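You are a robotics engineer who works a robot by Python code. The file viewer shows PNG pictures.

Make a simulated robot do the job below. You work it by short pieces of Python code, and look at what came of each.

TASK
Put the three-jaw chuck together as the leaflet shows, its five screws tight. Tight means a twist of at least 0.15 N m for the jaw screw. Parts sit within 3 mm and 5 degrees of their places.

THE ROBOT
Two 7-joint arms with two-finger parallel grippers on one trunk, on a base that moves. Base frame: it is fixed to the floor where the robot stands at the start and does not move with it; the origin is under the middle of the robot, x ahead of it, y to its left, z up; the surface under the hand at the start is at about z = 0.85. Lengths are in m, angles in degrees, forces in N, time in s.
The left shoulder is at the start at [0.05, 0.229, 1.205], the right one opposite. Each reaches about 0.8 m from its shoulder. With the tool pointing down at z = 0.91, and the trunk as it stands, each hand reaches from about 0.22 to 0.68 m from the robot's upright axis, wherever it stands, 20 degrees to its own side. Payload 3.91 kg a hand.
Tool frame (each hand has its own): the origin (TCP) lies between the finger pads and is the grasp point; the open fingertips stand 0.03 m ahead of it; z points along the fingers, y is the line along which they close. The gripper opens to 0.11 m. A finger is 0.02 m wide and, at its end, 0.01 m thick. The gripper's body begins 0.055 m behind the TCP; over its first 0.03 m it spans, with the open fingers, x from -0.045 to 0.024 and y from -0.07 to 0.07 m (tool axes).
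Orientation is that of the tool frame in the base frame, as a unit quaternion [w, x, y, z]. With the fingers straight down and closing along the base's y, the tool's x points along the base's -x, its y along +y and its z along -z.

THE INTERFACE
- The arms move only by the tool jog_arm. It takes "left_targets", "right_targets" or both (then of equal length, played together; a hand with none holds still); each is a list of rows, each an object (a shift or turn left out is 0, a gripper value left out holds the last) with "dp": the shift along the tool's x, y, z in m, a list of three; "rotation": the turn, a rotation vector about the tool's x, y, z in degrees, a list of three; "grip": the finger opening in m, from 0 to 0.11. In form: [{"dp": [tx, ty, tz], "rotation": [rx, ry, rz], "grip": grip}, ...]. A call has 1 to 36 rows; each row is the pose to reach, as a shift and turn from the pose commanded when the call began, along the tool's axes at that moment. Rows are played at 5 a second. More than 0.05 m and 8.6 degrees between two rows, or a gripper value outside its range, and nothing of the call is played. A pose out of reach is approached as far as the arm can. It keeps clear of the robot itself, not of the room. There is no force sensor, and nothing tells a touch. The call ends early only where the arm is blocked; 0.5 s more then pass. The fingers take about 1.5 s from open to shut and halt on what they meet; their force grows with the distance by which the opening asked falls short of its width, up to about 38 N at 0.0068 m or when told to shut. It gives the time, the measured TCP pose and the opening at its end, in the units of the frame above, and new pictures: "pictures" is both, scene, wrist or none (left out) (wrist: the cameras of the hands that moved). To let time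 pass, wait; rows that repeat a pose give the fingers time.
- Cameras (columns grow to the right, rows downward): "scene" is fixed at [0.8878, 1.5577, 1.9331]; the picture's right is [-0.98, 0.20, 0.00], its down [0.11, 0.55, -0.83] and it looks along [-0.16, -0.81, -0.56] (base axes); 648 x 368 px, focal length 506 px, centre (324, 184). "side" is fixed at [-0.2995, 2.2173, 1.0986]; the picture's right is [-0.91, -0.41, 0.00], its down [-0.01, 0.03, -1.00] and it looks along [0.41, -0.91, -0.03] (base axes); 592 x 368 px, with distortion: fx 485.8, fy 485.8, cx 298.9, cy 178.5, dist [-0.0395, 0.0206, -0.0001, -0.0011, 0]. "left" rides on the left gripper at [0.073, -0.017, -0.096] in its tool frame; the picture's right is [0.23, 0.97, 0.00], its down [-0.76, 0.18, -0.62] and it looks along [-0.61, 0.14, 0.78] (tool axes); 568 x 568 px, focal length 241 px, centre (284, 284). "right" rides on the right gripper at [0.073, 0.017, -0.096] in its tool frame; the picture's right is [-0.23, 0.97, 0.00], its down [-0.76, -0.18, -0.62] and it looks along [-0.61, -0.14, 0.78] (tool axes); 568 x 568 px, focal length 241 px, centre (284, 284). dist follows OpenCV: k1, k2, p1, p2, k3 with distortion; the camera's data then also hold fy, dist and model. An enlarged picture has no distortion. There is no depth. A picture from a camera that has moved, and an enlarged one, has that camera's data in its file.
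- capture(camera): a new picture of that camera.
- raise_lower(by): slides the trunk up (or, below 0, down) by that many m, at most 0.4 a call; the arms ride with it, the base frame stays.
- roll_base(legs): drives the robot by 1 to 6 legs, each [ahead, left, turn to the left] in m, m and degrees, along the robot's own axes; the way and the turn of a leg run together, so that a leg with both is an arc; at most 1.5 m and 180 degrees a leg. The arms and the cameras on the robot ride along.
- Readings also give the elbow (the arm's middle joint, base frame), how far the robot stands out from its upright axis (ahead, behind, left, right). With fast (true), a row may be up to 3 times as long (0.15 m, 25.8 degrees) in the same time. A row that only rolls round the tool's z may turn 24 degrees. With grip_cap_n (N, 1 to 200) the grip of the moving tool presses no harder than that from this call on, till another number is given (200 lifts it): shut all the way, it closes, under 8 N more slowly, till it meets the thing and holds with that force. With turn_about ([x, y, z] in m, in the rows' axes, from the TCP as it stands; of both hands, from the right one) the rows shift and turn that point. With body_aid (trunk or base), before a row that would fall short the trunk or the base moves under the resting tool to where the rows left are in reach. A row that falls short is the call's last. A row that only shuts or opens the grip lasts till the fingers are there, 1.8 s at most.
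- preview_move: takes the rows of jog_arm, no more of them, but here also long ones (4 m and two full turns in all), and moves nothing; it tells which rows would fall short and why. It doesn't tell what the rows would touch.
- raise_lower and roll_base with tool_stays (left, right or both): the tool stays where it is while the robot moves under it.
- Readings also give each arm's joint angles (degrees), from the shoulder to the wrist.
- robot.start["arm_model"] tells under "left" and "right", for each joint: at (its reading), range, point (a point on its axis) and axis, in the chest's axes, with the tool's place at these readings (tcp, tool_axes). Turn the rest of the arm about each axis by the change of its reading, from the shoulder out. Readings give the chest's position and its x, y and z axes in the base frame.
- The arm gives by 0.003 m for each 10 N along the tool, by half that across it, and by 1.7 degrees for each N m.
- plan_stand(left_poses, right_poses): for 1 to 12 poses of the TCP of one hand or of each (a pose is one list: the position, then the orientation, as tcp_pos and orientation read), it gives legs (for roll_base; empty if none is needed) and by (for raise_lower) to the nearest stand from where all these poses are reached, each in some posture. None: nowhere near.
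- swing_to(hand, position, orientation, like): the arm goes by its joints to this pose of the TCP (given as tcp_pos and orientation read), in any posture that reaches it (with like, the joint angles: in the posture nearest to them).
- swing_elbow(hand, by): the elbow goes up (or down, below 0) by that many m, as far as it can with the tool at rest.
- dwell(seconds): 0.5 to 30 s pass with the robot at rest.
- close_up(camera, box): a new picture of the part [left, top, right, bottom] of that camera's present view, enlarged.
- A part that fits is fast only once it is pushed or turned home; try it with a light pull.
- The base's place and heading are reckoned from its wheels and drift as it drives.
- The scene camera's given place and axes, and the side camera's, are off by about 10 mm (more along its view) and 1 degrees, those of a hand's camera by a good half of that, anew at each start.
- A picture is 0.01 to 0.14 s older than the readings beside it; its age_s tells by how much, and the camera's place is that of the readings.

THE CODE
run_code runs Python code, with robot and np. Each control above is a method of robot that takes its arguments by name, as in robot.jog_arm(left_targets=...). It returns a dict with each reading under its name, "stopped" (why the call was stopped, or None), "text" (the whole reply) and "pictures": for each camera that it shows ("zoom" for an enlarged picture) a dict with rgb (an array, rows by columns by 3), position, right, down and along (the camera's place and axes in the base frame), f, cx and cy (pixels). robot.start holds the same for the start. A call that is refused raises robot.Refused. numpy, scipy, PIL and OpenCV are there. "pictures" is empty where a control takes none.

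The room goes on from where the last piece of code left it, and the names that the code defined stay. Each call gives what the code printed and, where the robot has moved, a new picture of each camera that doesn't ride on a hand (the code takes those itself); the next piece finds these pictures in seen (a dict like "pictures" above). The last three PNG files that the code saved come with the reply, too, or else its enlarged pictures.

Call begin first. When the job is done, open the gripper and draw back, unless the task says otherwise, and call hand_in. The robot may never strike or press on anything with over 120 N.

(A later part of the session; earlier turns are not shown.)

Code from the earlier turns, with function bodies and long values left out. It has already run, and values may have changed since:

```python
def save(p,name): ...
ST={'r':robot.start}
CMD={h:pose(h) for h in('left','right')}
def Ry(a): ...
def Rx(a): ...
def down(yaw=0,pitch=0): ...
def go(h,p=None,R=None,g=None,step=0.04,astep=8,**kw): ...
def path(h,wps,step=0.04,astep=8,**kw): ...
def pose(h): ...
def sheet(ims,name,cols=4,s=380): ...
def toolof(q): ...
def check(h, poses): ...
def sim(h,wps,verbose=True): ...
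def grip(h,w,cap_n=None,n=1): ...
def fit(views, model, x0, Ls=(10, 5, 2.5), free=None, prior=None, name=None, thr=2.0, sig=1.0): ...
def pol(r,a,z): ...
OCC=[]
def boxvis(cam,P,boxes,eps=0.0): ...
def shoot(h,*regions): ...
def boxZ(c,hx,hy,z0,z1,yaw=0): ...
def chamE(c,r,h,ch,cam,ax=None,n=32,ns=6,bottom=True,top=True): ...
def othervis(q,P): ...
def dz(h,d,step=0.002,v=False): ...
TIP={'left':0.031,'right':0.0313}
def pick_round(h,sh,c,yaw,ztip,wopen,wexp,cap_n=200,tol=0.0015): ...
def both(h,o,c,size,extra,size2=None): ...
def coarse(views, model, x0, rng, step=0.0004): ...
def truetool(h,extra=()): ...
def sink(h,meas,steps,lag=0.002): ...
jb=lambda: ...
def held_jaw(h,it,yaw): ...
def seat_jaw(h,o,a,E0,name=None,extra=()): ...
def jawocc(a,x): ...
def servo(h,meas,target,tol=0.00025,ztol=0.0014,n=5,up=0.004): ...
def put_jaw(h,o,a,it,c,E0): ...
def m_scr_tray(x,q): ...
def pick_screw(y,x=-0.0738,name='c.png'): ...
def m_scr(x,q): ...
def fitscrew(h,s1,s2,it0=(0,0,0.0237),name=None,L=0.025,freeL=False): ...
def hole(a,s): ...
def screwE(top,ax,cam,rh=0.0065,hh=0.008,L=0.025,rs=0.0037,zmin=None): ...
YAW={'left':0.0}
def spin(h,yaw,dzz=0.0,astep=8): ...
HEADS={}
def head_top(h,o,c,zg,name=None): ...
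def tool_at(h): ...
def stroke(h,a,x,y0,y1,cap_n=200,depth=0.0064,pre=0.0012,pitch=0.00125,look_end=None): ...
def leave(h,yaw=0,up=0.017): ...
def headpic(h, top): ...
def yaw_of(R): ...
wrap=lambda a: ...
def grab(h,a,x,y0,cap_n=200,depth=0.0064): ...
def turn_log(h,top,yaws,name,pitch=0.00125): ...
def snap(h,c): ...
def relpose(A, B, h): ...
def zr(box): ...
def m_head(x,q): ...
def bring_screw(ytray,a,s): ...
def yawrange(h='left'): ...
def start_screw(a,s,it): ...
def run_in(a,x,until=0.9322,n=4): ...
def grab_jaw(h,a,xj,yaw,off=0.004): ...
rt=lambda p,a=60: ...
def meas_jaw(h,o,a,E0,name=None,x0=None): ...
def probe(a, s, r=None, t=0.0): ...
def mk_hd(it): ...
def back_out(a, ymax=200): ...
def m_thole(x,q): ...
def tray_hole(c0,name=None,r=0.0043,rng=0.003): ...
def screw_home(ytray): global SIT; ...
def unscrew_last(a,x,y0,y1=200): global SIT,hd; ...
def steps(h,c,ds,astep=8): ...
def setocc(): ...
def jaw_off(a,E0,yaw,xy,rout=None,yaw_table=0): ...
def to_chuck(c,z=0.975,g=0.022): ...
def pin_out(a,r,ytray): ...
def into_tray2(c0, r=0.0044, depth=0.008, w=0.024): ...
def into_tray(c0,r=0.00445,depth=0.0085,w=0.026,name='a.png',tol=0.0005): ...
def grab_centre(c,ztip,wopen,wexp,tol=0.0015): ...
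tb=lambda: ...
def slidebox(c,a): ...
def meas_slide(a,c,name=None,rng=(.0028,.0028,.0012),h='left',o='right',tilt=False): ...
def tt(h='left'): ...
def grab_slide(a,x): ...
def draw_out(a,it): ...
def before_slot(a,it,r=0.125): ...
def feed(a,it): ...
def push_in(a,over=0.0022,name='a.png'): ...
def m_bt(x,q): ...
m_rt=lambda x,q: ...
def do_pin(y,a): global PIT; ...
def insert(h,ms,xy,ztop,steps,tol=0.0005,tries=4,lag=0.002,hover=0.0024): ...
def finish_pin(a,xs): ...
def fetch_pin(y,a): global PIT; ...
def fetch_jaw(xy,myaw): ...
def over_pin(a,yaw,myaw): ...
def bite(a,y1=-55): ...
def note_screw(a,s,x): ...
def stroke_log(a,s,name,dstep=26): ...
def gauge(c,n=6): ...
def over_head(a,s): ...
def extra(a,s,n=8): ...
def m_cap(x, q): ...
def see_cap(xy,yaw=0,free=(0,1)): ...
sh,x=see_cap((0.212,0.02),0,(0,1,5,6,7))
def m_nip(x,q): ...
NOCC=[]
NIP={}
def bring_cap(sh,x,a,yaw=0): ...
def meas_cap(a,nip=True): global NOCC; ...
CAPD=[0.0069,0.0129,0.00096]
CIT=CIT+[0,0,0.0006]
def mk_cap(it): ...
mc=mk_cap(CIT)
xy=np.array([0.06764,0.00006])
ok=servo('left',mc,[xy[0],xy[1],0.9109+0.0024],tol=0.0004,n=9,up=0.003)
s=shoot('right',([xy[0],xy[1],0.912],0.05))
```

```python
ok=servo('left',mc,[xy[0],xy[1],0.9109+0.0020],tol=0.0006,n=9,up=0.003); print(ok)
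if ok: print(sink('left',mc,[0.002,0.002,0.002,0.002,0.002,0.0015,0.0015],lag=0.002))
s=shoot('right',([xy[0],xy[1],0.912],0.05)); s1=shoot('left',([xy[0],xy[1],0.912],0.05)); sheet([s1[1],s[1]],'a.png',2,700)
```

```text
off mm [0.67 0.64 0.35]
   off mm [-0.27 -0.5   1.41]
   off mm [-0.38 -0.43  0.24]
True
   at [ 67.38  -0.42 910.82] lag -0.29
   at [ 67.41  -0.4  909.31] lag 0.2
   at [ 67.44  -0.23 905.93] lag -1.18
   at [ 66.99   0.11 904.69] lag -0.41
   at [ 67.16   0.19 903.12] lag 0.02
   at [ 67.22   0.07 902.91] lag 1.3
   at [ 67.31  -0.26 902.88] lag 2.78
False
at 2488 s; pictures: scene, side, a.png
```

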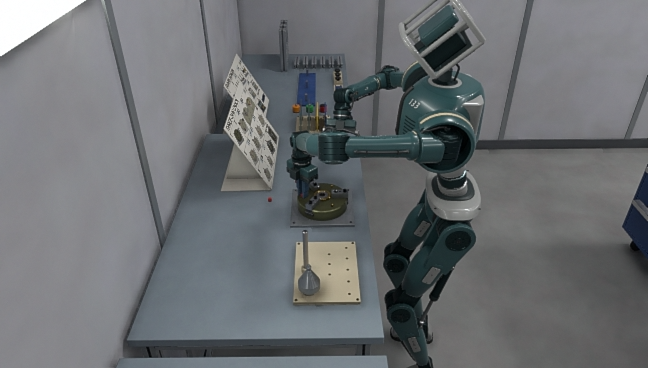

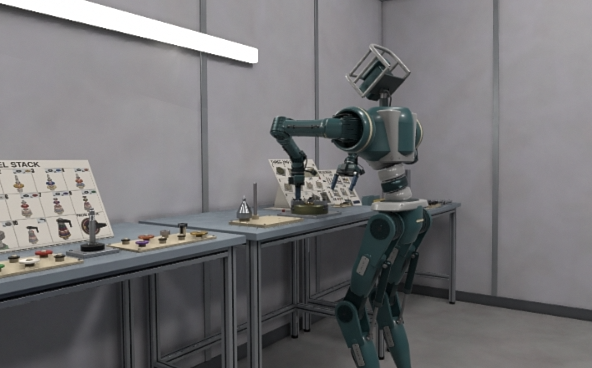

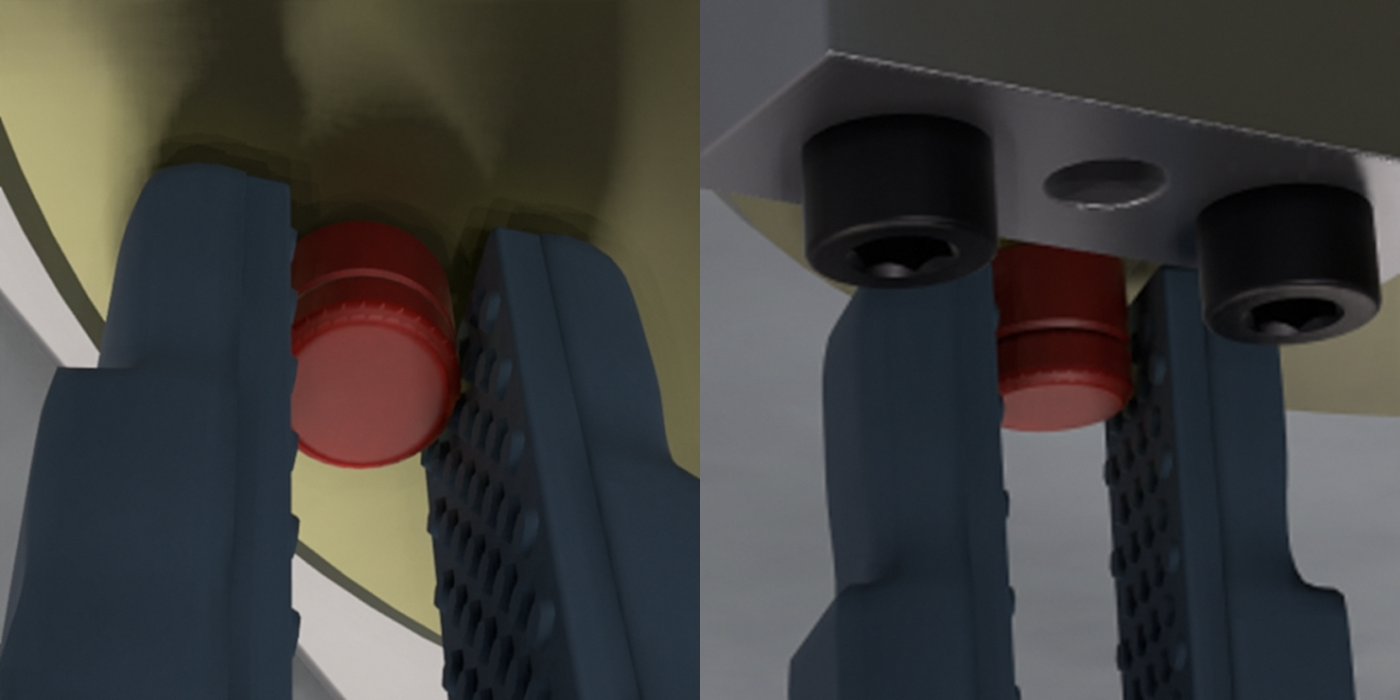

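```python
def lagnow(m,it):
    p=m(); return p,(p[2]-(CMD['left'][0][2]-it[2]))
for k in range(3):
    dz('left',-0.0012); p,l=lagnow(mc,CIT); print('push',np.round(p*1000,2),round(l*1000,2))
xc2,it2=meas_cap(0,False)
z=mc()[2]
dz('left',z+0.0004-(CMD['left'][0][2]-CIT[2])); p,l=lagnow(mc,CIT); print('rest',np.round(p*1000,2),round(l*1000,2))
for k in range(2):
    dz('left',0.0009); p,l=lagnow(mc,CIT); print('pull',np.round(p*1000,2),round(l*1000,2))
```

```text
push [ 67.44  -0.29 902.86] 2.07
push [ 67.41  -0.32 902.88] 3.29
push [ 67.42  -0.35 902.23] 3.84
   cap top [ 67.8    0.18 915.48] [-0.7  0.6] 0.41 83 bottom in tool [-0.91  0.08 33.44]
rest [ 67.43  -0.18 902.49] -0.12
pull [ 67.46  -0.07 902.72] -0.79
pull [ 67.49  -0.06 902.67] -1.74
at 2490 s; pictures: scene, side, a.png
```

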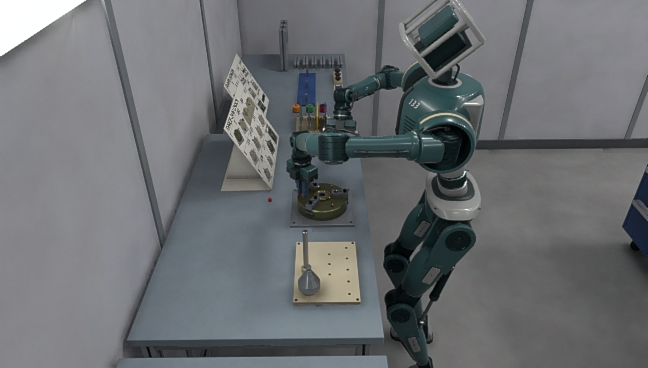

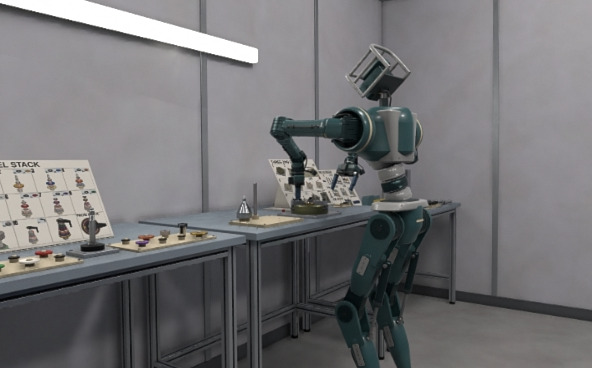

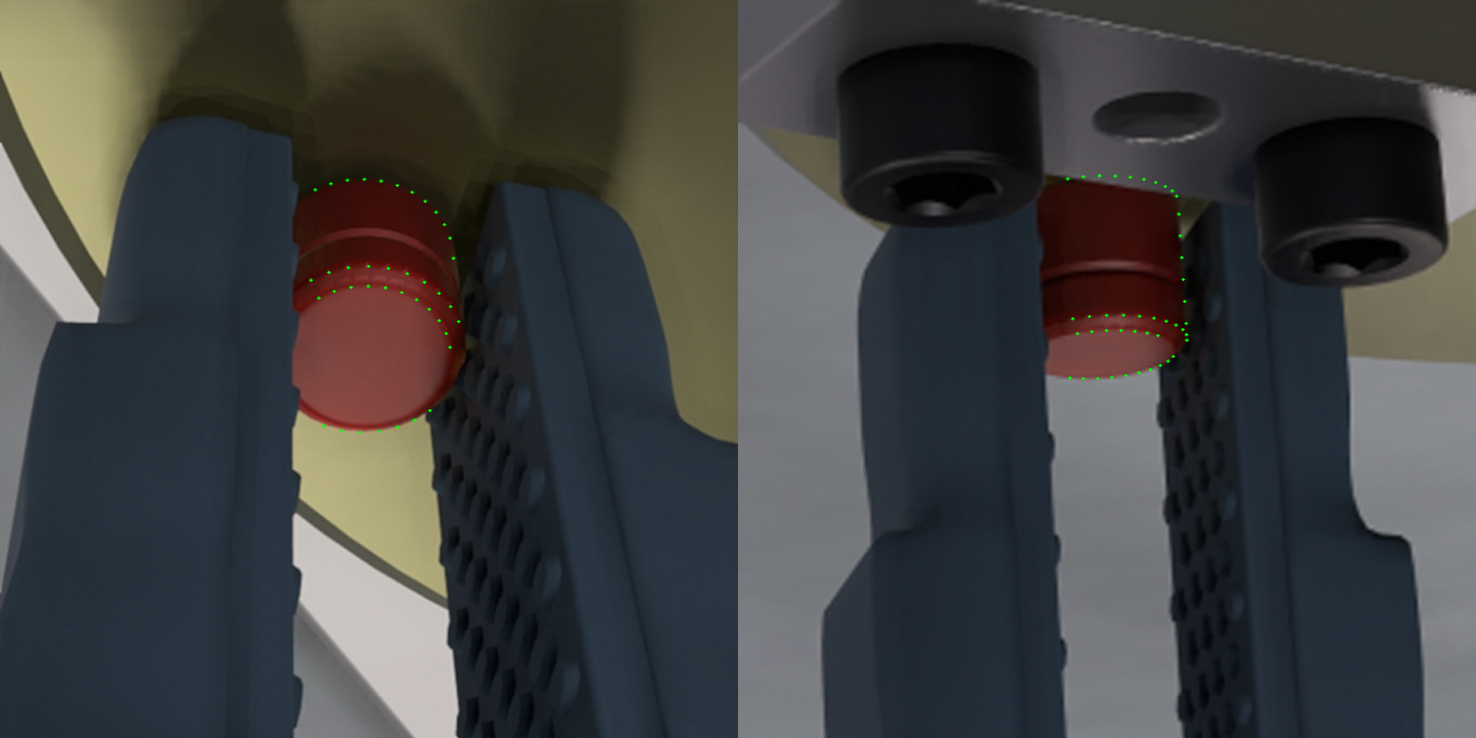

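```python
for k in range(3):
    dz('left',0.0008); p,l=lagnow(mc,CIT); print('pull',np.round(p*1000,2),round(l*1000,2), np.round((pose('left')[0]-CMD['left'][0])*1000,2))
    if p[2]>0.9036: break
xc2,it2=meas_cap(0,False)
```

```text
pull [ 67.5    0.04 902.93] -2.28 [ 0.9  -0.47 -2.92]
pull [ 67.49   0.04 902.96] -3.06 [ 0.9  -0.47 -3.72]
pull [ 67.44   0.06 903.12] -3.69 [ 0.88 -0.37 -4.52]
   cap top [ 67.8    0.6  916.58] [-0.4  0.9] 0.35 81 bottom in tool [-0.9   0.19 33.24]
at 2491 s; pictures: scene, side, a.png
```

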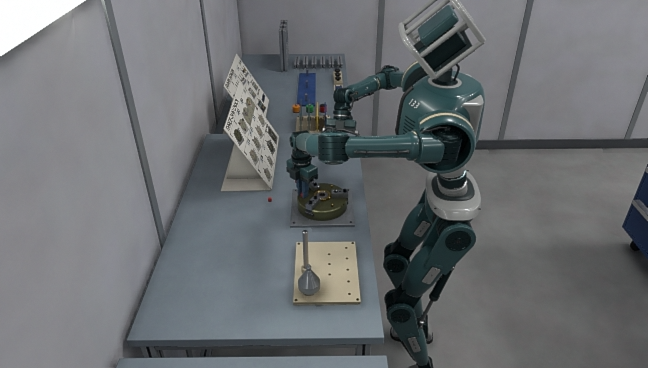

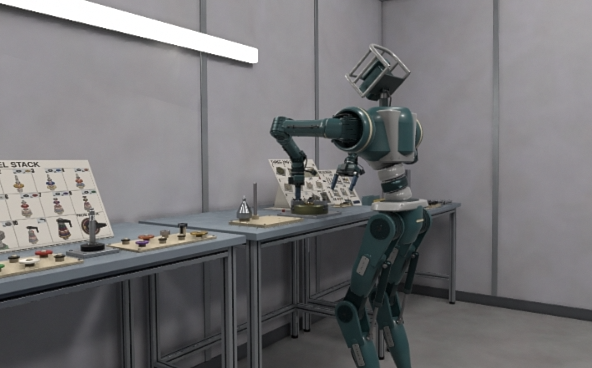

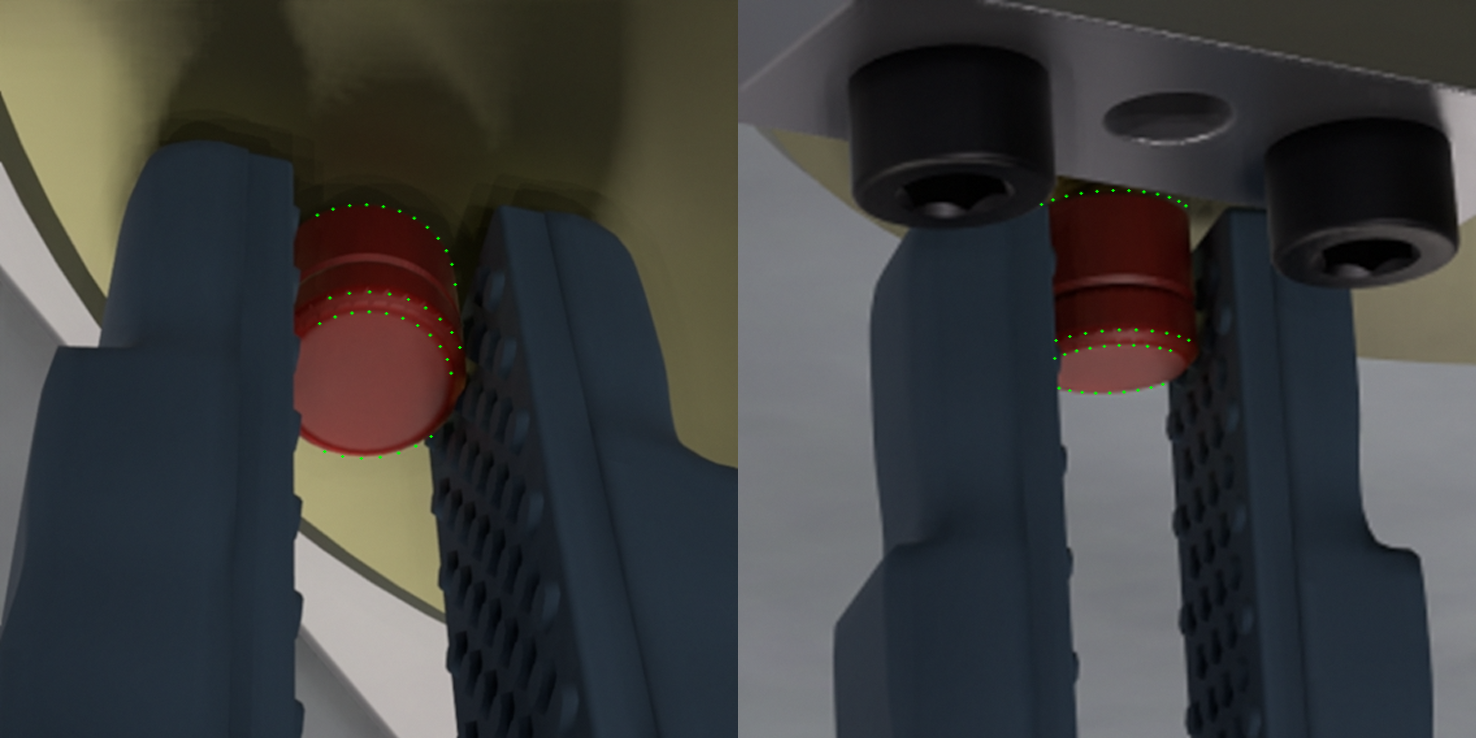

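```python
def push_to(m,it,lagmax,step=0.0012,n=14):
    for k in range(n):
        dz('left',-step); p=m(); l=(pose('left')[0]-CMD['left'][0])[2]; print('   push',np.round(p*1000,2),'arm lag',round(l*1000,2))
        if l>lagmax: break
push_to(mc,CIT,0.003)
xc2,it2=meas_cap(0,False)
dz('left',0.0035); grip('left',0.028,None,2); dz('left',0.016,0.005)
print('free lag',np.round((pose('left')[0]-CMD['left'][0])*1000,2))
CAPS={}
def cap_top(a,name='b.png'):
    c=pol(0.0676,a,0.9155); s1,s2=both('left','right',c-[0,0,0.005],0.05,list(HEADS.values())+[boxZ(c,.007,.007,.902,.9155)])
    def m(x,q):
        E,V=m_cap(x,q); return E,V&boxvis(q['position'],E[:,:3],list(OCC)+[v for k,v in HEADS.items() if k!=('cap',a)])
    x0=coarse([s1[1],s2[1]],m,np.r_[c,0,0,CAPD],(.0012,.0012,.002))
    x,e,n=fit([s1[1],s2[1]],m,x0,Ls=(6,3),free=[0,1,2,3,4],prior=np.array([.001,.001,.001,1,1,1,1,1]),name=name,sig=1.5)
    print('   cap',a,'r,t,z',rt(x[:3],a),np.round(x[3:5],1),round(e,2),n); CAPS[a]=x; return x
x=cap_top(0)
```

```text
push [ 67.44  -0.01 903.08] arm lag -3.32
   push [ 67.43   0.07 903.09] arm lag -2.12
   push [ 67.44   0.03 903.1 ] arm lag -0.92
   push [ 67.43   0.04 903.12] arm lag 0.28
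   push [ 67.45   0.05 903.09] arm lag 1.48
   push [ 67.46  -0.01 903.07] arm lag 2.68
   push [ 67.43  -0.06 902.46] arm lag 3.28
   cap top [ 68.47  -0.48 916.22] [4.9 1.1] 0.82 64 bottom in tool [-1.53 -0.09 32.91]
left grip 0.0283
free lag [-0.59 -0.66 -3.12]
   cap 0 r,t,z [ 67.69   0.44 916.81] [-0.9  0.4] 0.61 138
at 2497 s; pictures: scene, side, a.png, b.png
```

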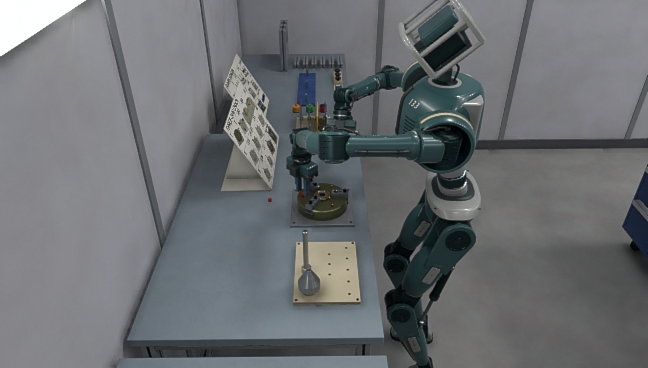

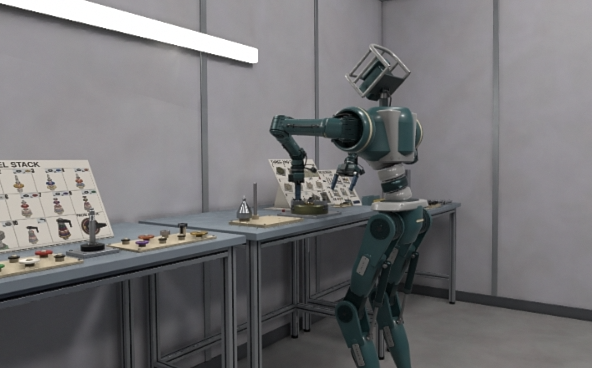

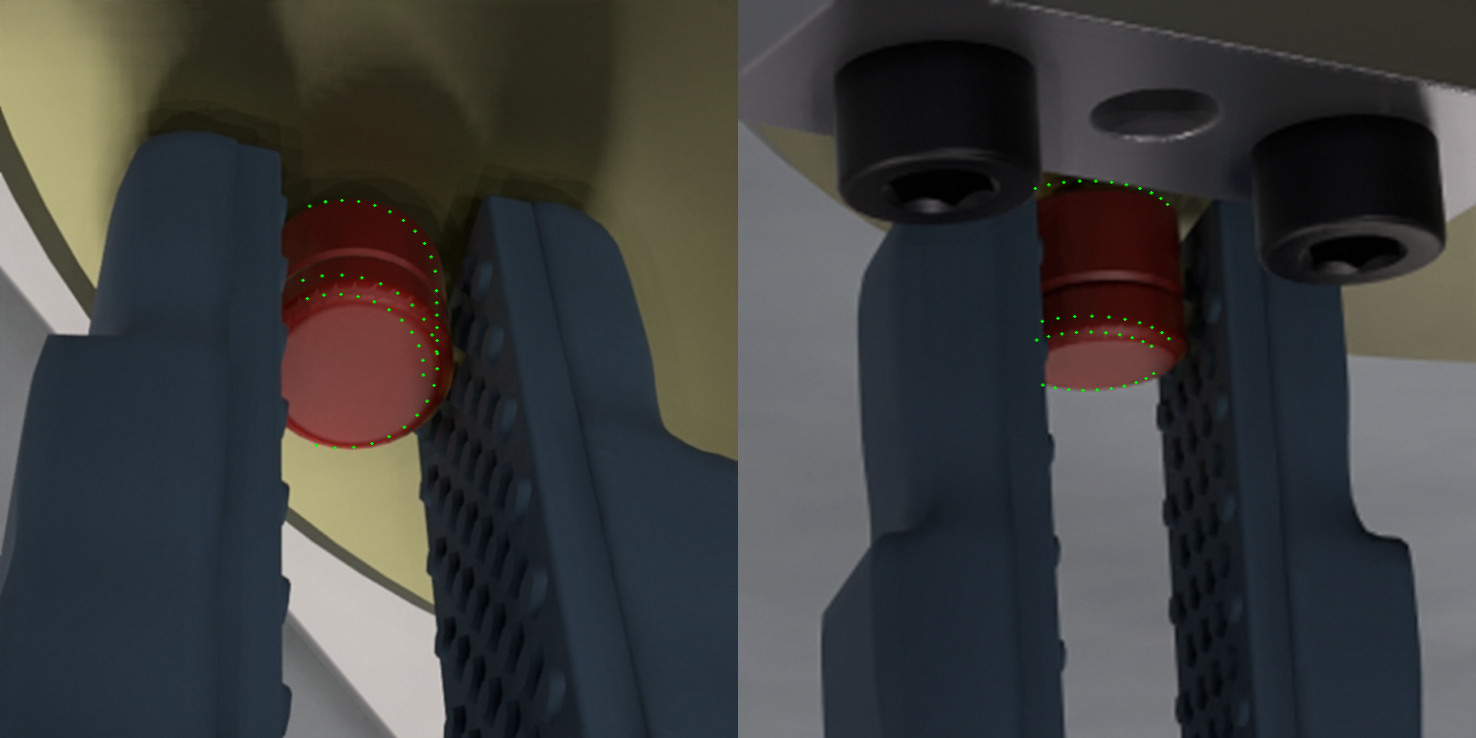

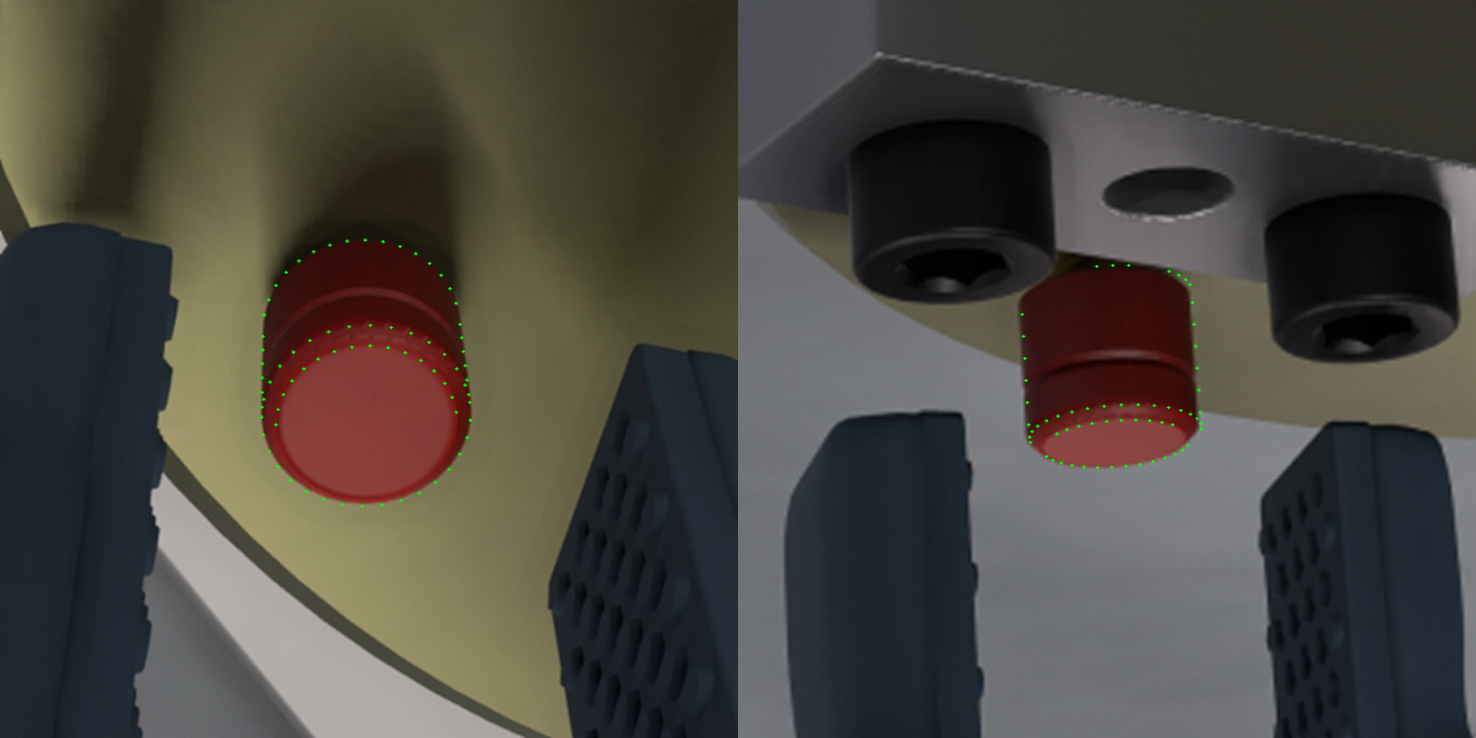

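```python
def press_cap(a,overs,z=None):
    x=CAPS[a]; ex=list(HEADS.values())+[boxZ(x,.0072,.0072,.902,x[2])]
    grip('left',0.0,None,2); t=lambda: truetool('left',ex)[0]
    tgt=np.array([x[0],x[1],x[2]+TIP['left']+0.0025])
    servo('left',t,tgt,tol=0.0008,ztol=0.001,n=4,up=0.003); p=t(); off=p[2]-CMD['left'][0][2]; z0=x[2]+TIP['left']-off
    for ov in overs:
        dz('left',z0-ov-CMD['left'][0][2],0.001); p=t(); print('   tips at',np.round([p[0]*1000,p[1]*1000,(p[2]-TIP['left'])*1000],2),'force about',round((p[2]-CMD['left'][0][2]-off)/0.0003,1))
press_cap(0,[0.001,0.003,0.005,0.007,0.009,0.011])
s=shoot('right',([xy[0],xy[1],0.912],0.05)); save(s[1],'a.png')
dz('left',0.02,0.004); grip('left',0.028,None,2); x=cap_top(0)
```

```text
left grip 0.0
   off mm [-0.75 -0.61 -0.43]
   off mm [ 0.16 -0.59 -0.78]
   tips at [ 67.18  -0.13 917.21] force about 4.7
   tips at [ 67.11  -0.18 917.17] force about 11.2
   tips at [ 67.19  -0.34 917.16] force about 17.8
   tips at [ 67.29  -0.35 917.16] force about 24.5
   tips at [ 67.45  -0.53 917.1 ] force about 31.0
   tips at [ 67.61  -0.79 917.07] force about 37.5
left grip 0.0281
   cap 0 r,t,z [ 67.66   0.47 916.78] [-0.8  0.4] 0.68 138
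at 2506 s; pictures: scene, side, a.png, b.png
```

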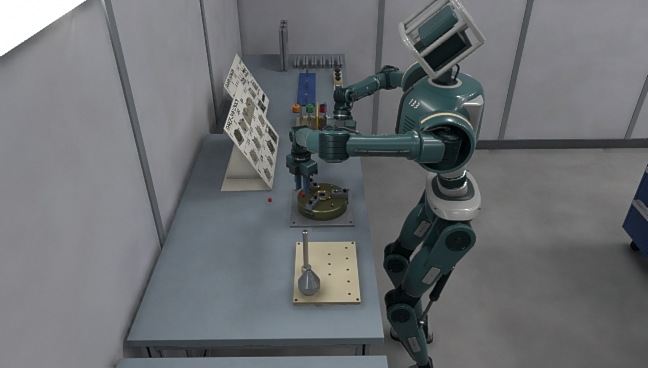

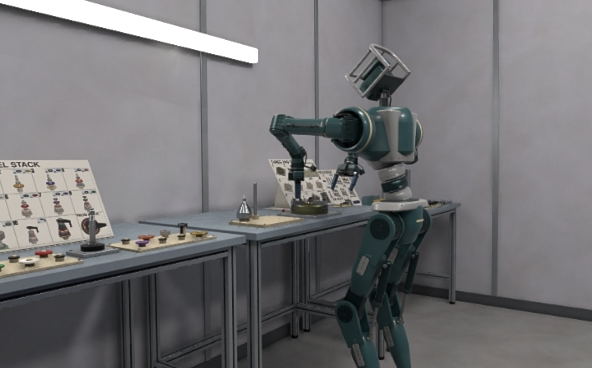

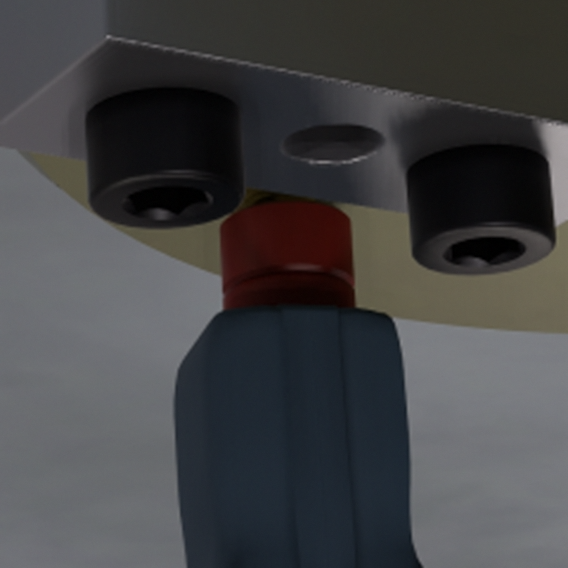

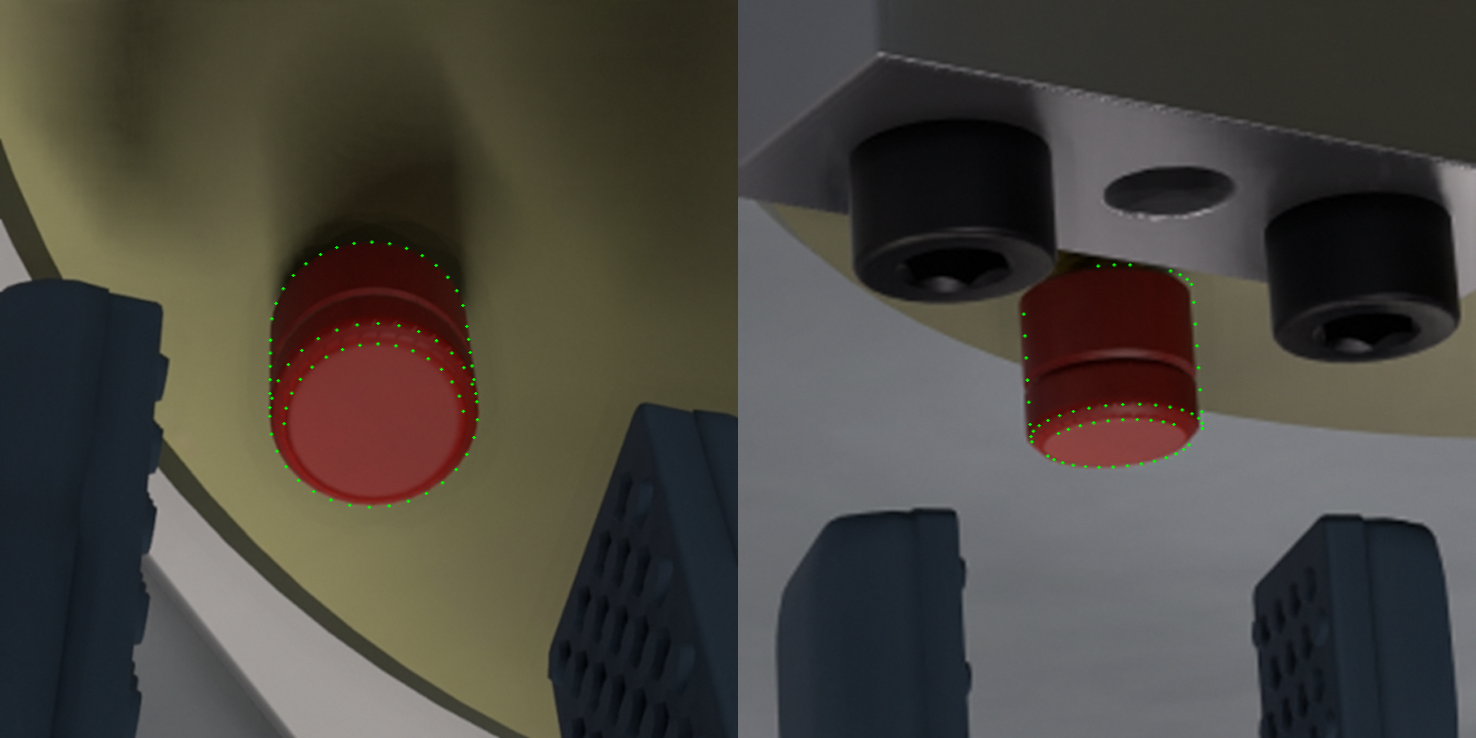

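```python
def pull_cap(a,ups,cap_n=20):
    x=CAPS[a]; ex=list(HEADS.values())+[boxZ(x,.0072,.0072,.902,x[2])]; t=lambda: truetool('left',ex)[0]
    tgt=np.array([x[0],x[1],x[2]-0.009+TIP['left']])
    go('left',CMD['left'][0]+tgt+[0,0,0.004]-t(),None,step=0.004,verbose=False,chk=False); dz('left',-0.004)
    servo('left',t,tgt,tol=0.0006,ztol=0.001,n=5,up=0.003); p0=t(); off=p0[2]-CMD['left'][0][2]
    grip('left',0,cap_n,3)
    for u in ups:
        dz('left',u); p=t(); print('   tool moved',np.round((p-p0)*1000,2),'force about',round((p[2]-CMD['left'][0][2]-off)/0.0003,1))
        if p[2]-p0[2]>0.0012: break
pull_cap(0,[0.001,0.001,0.001])
xc2,it2=meas_cap(0,False)
```

```text
off mm [-0.1   0.37 -0.44]
left grip 0.0132
   tool moved [ 0.34 -0.38 -0.13] force about -3.8
   tool moved [ 0.33 -0.38 -0.1 ] force about -7.0
   tool moved [-0.2  -0.44  3.35] force about 1.2
   cap top [ 67.28   0.42 920.2 ] [-0.5  0.5] 0.4 88 bottom in tool [ 0.32  0.11 33.9 ]
at 2511 s; pictures: scene, side, a.png
```

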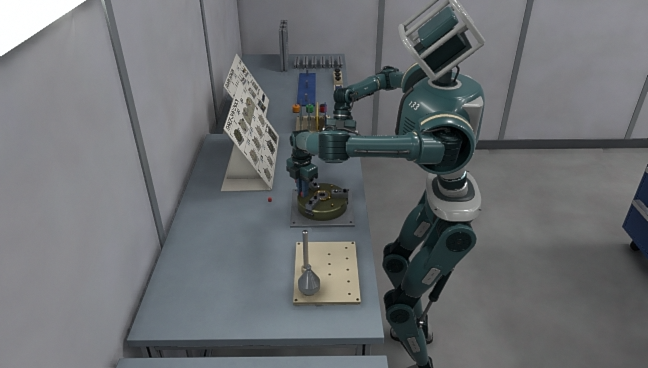

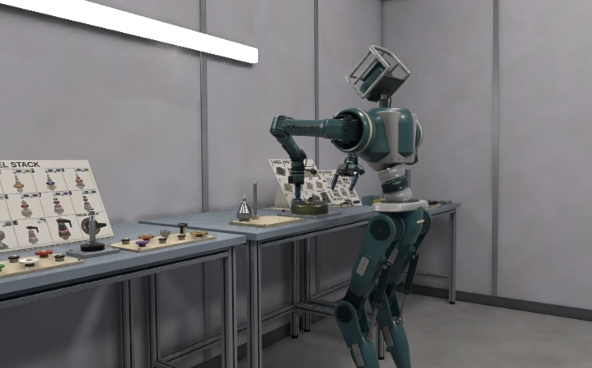

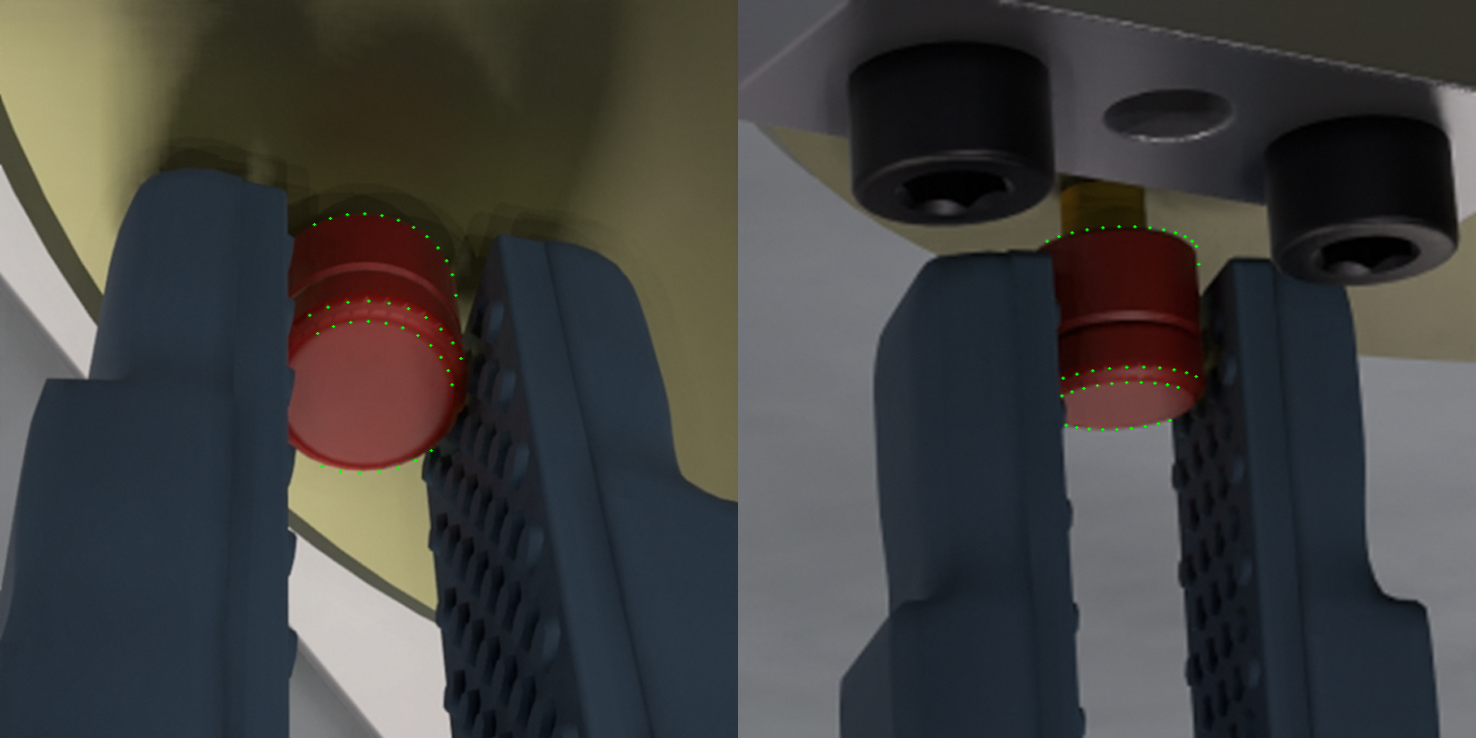

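```python
CIT=it2; mc=mk_cap(CIT)
def snap_home(m,it):
    p=m(); off=p[2]-(CMD['left'][0][2]-it[2]); F=lambda p: round((p[2]-(CMD['left'][0][2]-it[2])-off)/0.0003,1)
    print('   from',np.round(p*1000,2))
    dz('left',0.902-p[2]-0.0015,0.008); p=m(); print('   home',np.round(p*1000,2),F(p))
    dz('left',-0.003,0.002); p=m(); print('   pressed',np.round(p*1000,2),F(p))
    dz('left',F(p)*0.0003,0.002); p=m(); print('   eased',np.round(p*1000,2),F(p))
    dz('left',0.0012,0.002); p=m(); print('   pulled',np.round(p*1000,2),F(p))
    dz('left',-0.002,0.002); grip('left',0.028,None,2); dz('left',0.016,0.005)
snap_home(mc,CIT); x=cap_top(0)
```

```text
from [ 67.18   0.3  907.28]
   home [ 67.37   0.3  902.92] 8.1
   pressed [ 67.64  -0.03 902.72] 17.4
   eased [ 67.69   0.01 903.  ] 0.9
   pulled [ 67.71   0.03 903.06] -2.9
left grip 0.0284
   cap 0 r,t,z [ 67.66   0.16 916.3 ] [-0.8  0.2] 0.73 133
at 2516 s; pictures: scene, side, b.png
```

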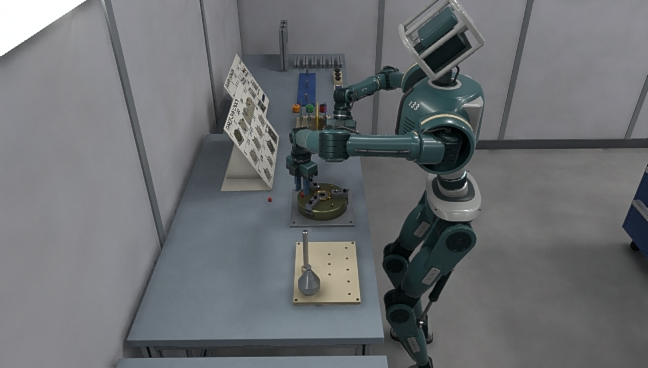

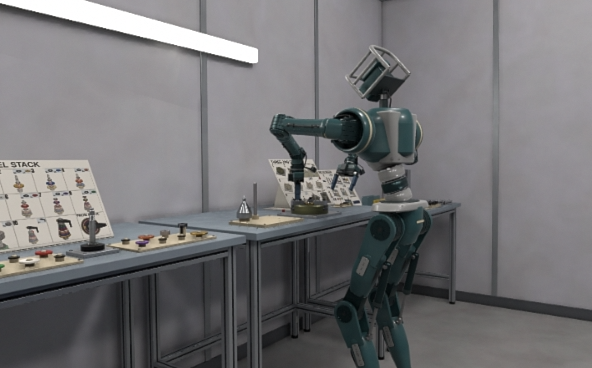

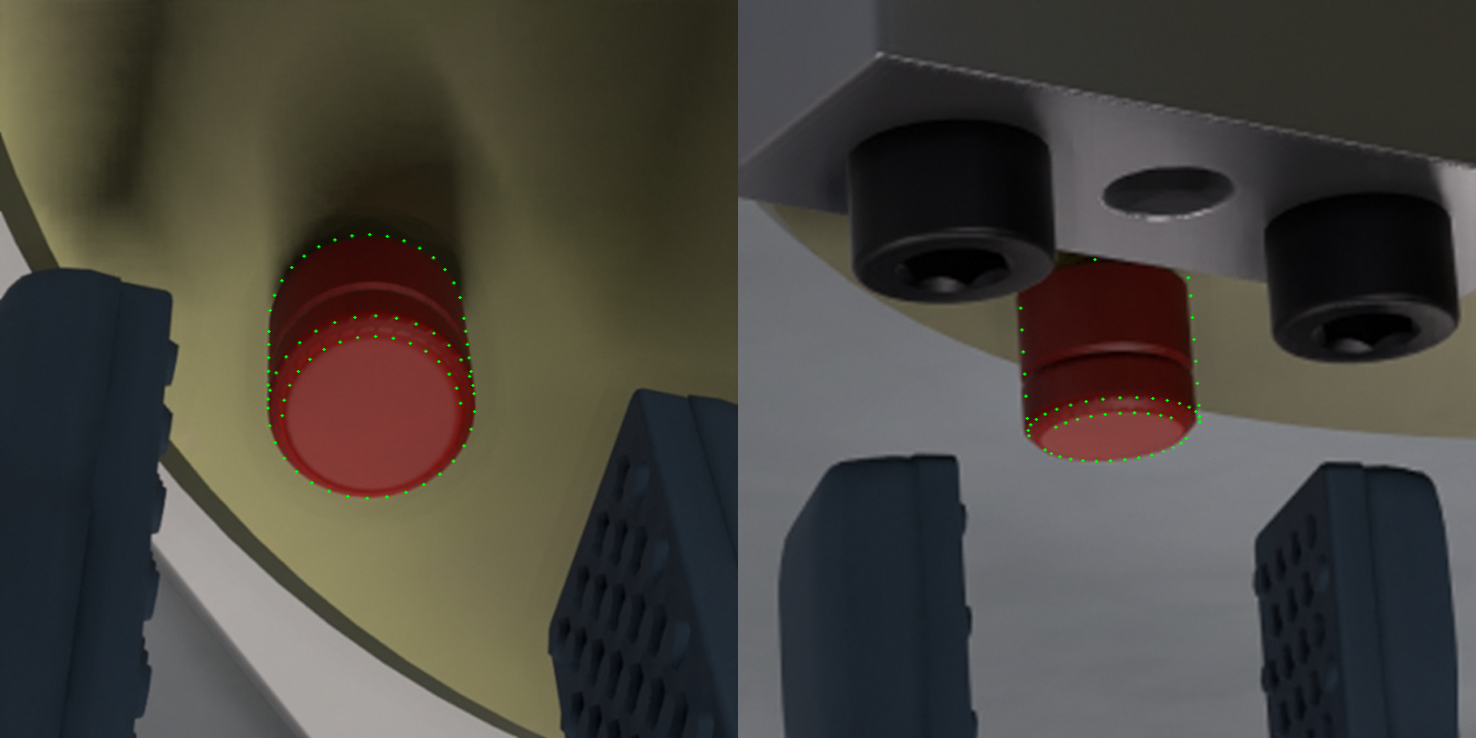

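```python
HEADS[('cap',0)]=boxZ(CAPS[0],.0069,.0069,.902,CAPS[0][2])
t=tool_at('left'); dz('left',0.004); dz('left',-0.004); p0=t()
for k in range(4):
    dz('left',0.001); print(np.round((t()-p0)*1000,2))
```

```text
[ 0.11 -0.11  0.71]
[0.13 0.01 1.92]
[ 0.13 -0.05  2.96]
[ 0.03 -0.05  3.1 ]
at 2519 s; pictures: scene, side, 6986_zoom.png, 6989_zoom.png, 6992_zoom.png
```

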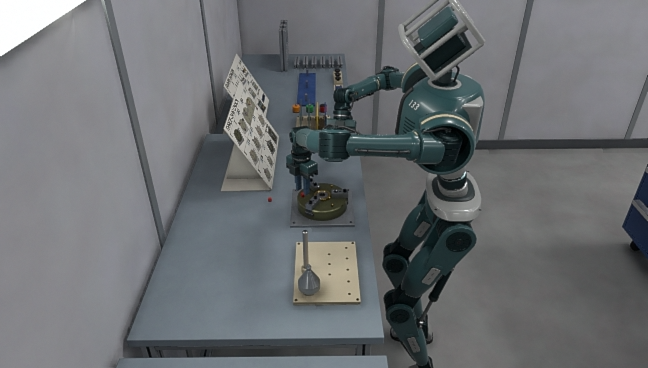

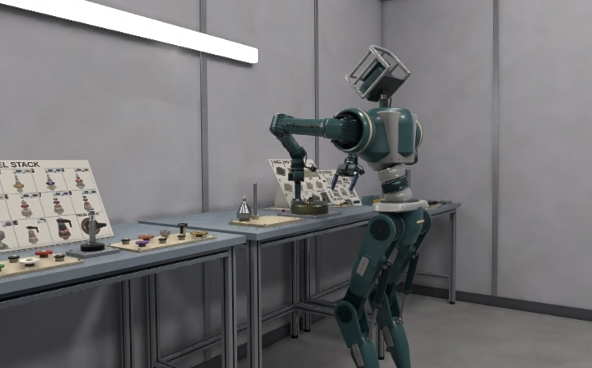

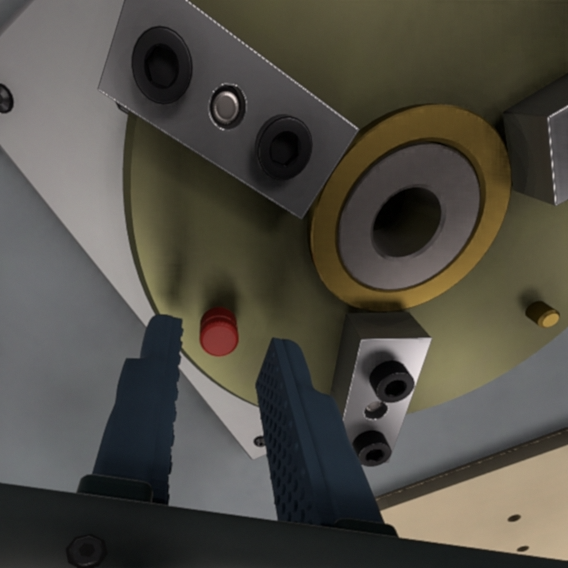

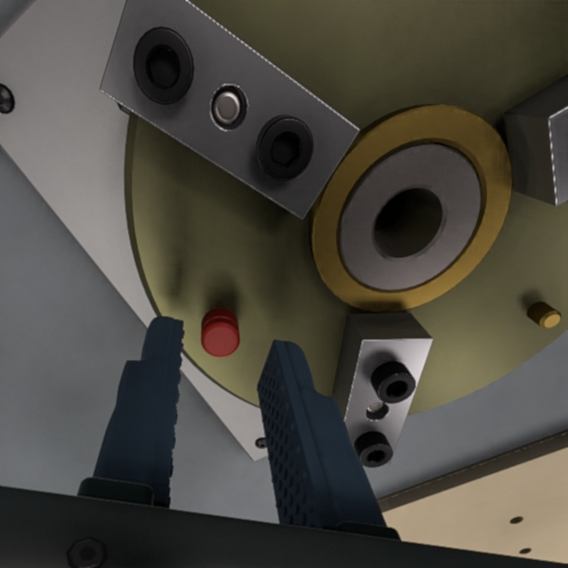

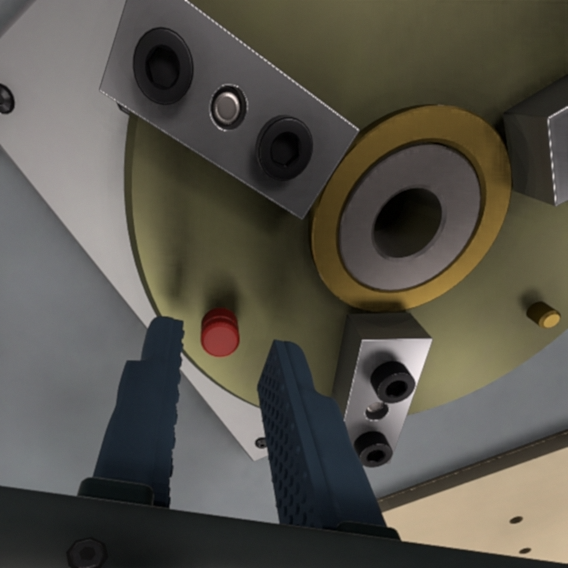

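```python
CAPD=[0.0069,0.0126,0.00096]
dz('left',0.03,0.01); spin('left',0,astep=15)
sh,x=see_cap((0.197,-0.041),0)
assert abs(x[0]-0.197)<0.008 and abs(x[1]+0.041)<0.008
```

```text
worst (0.033603005433910406, 'body', 'panel', array([ 0.197, -0.041,  0.915])) end j [  81.  -12. -109.   18.  -76.   76. -145.] elbow [-0.0539  0.111   1.171 ]
   cap [192.19 -47.81 862.  ] [ 6.9  12.6   0.96] 0.51 77
at 2523 s; pictures: scene, side, c.png
```

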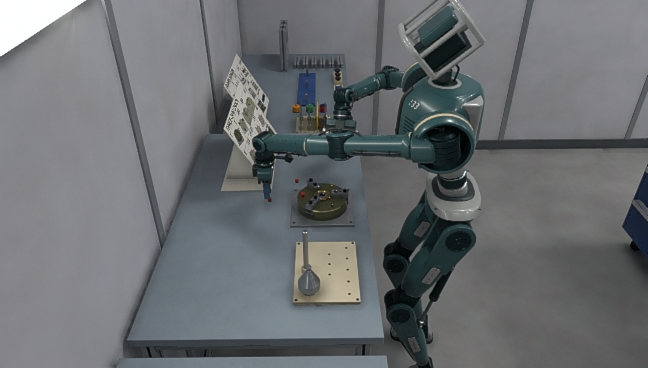

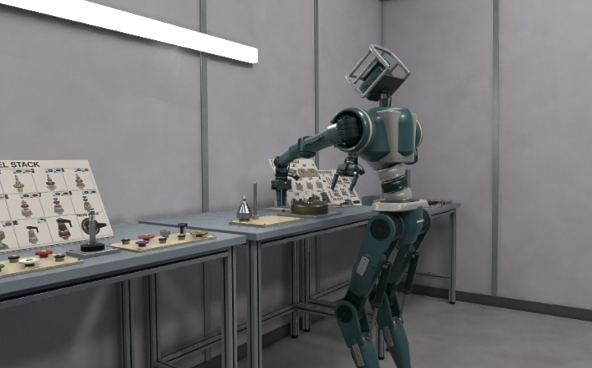

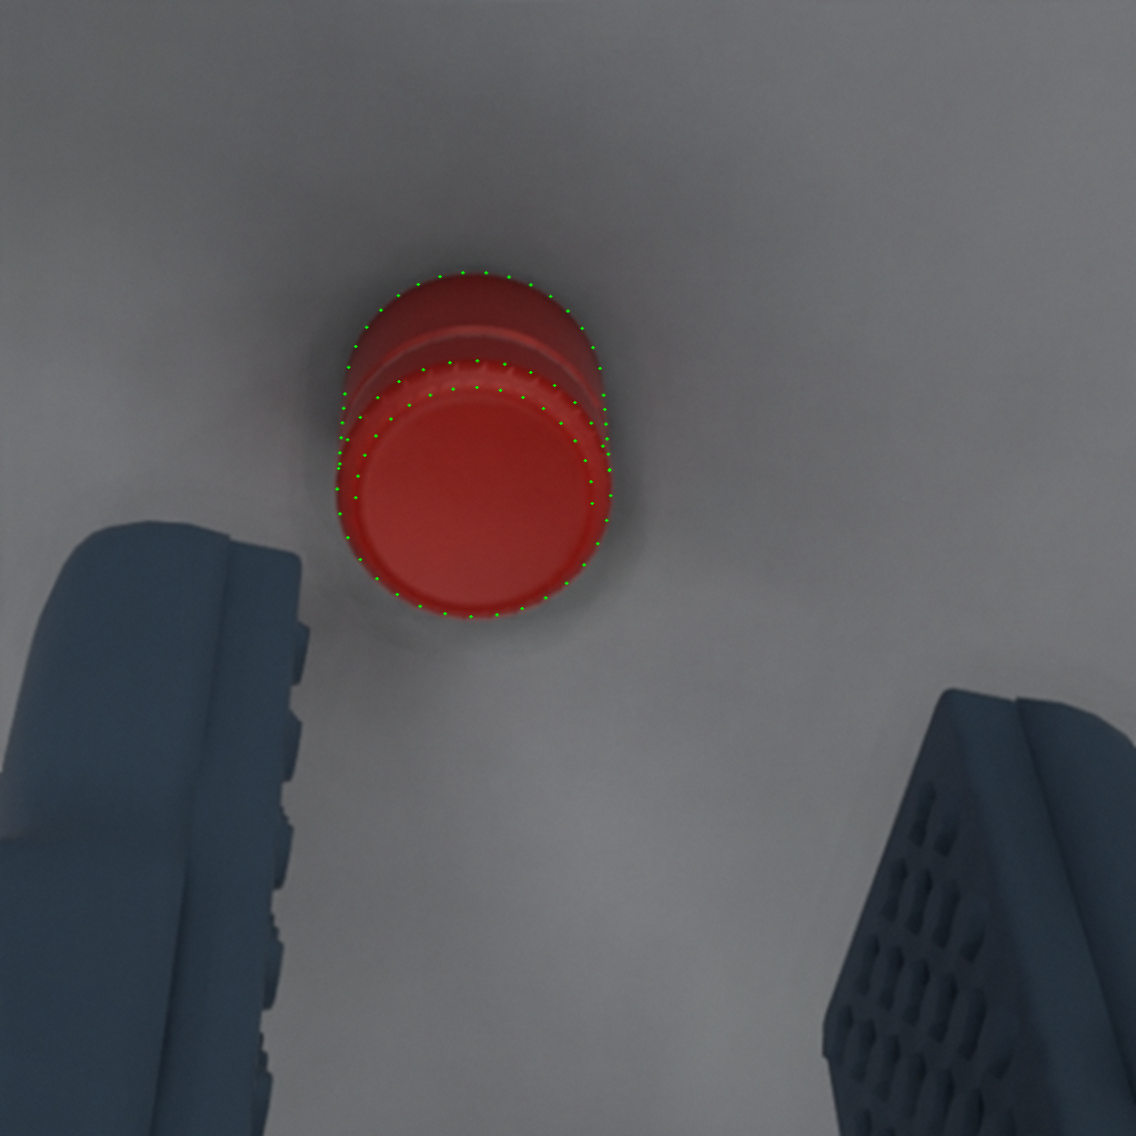

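```python
print(ST['r']['text'][:400]); print(np.round((pose('left')[0]-CMD['left'][0])*1000,2))
w=sim('left',[([x[0],x[1],0.885],down(0))]); assert w[0]>0.012
print(check('left',[(np.array([x[0],x[1],z]),down(0),None) for z in (0.905,0.895,0.885)]))
```

```text
time: 2523.4
left_tcp_pos: [0.7918, 0.0318, 0.9099]
left_orientation: [0.0, 0.098, 0.995, -0.002]
left_grip_width: 0.0284
left_joint angles: [79.7, -13.6, -107.7, 15.2, -77.8, 76.2, -146.5]
left_elbow: [0.5694, 0.2251, 1.1665]
right_tcp_pos: [0.5026, -0.0726, 0.9881]
right_orientation: [0.214, -0.546, 0.796, 0.146]
right_grip_width: 0.1101
right_joint angles: [46.9, 64.1, -56.4, 126.8, -93.2, 68.9
[ 0.13 -0.85 -4.49]
ik err 1.8095544459917847 [ 0.1922 -0.0478  0.885 ] [  75.8047  -17.7531 -107.9657    7.5096  -78.3495   74.4164 -149.46  ]
worst (0.02255822285909729, 'body', 'panel', array([ 0.192, -0.048,  0.885])) end j [  76.  -18. -108.    8.  -78.   74. -149.] elbow [-0.0705  0.0842  1.1497]
left hand would fall short: row 2, 3 (row 2: the arm is stretched; short by 0.004 m and 0.0 degrees; the last pose is in reach with the trunk moved by -0.05 m; with body_aid the robot looks for a place from which the rows are in reach)
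at 2523 s; pictures: scene, side
```

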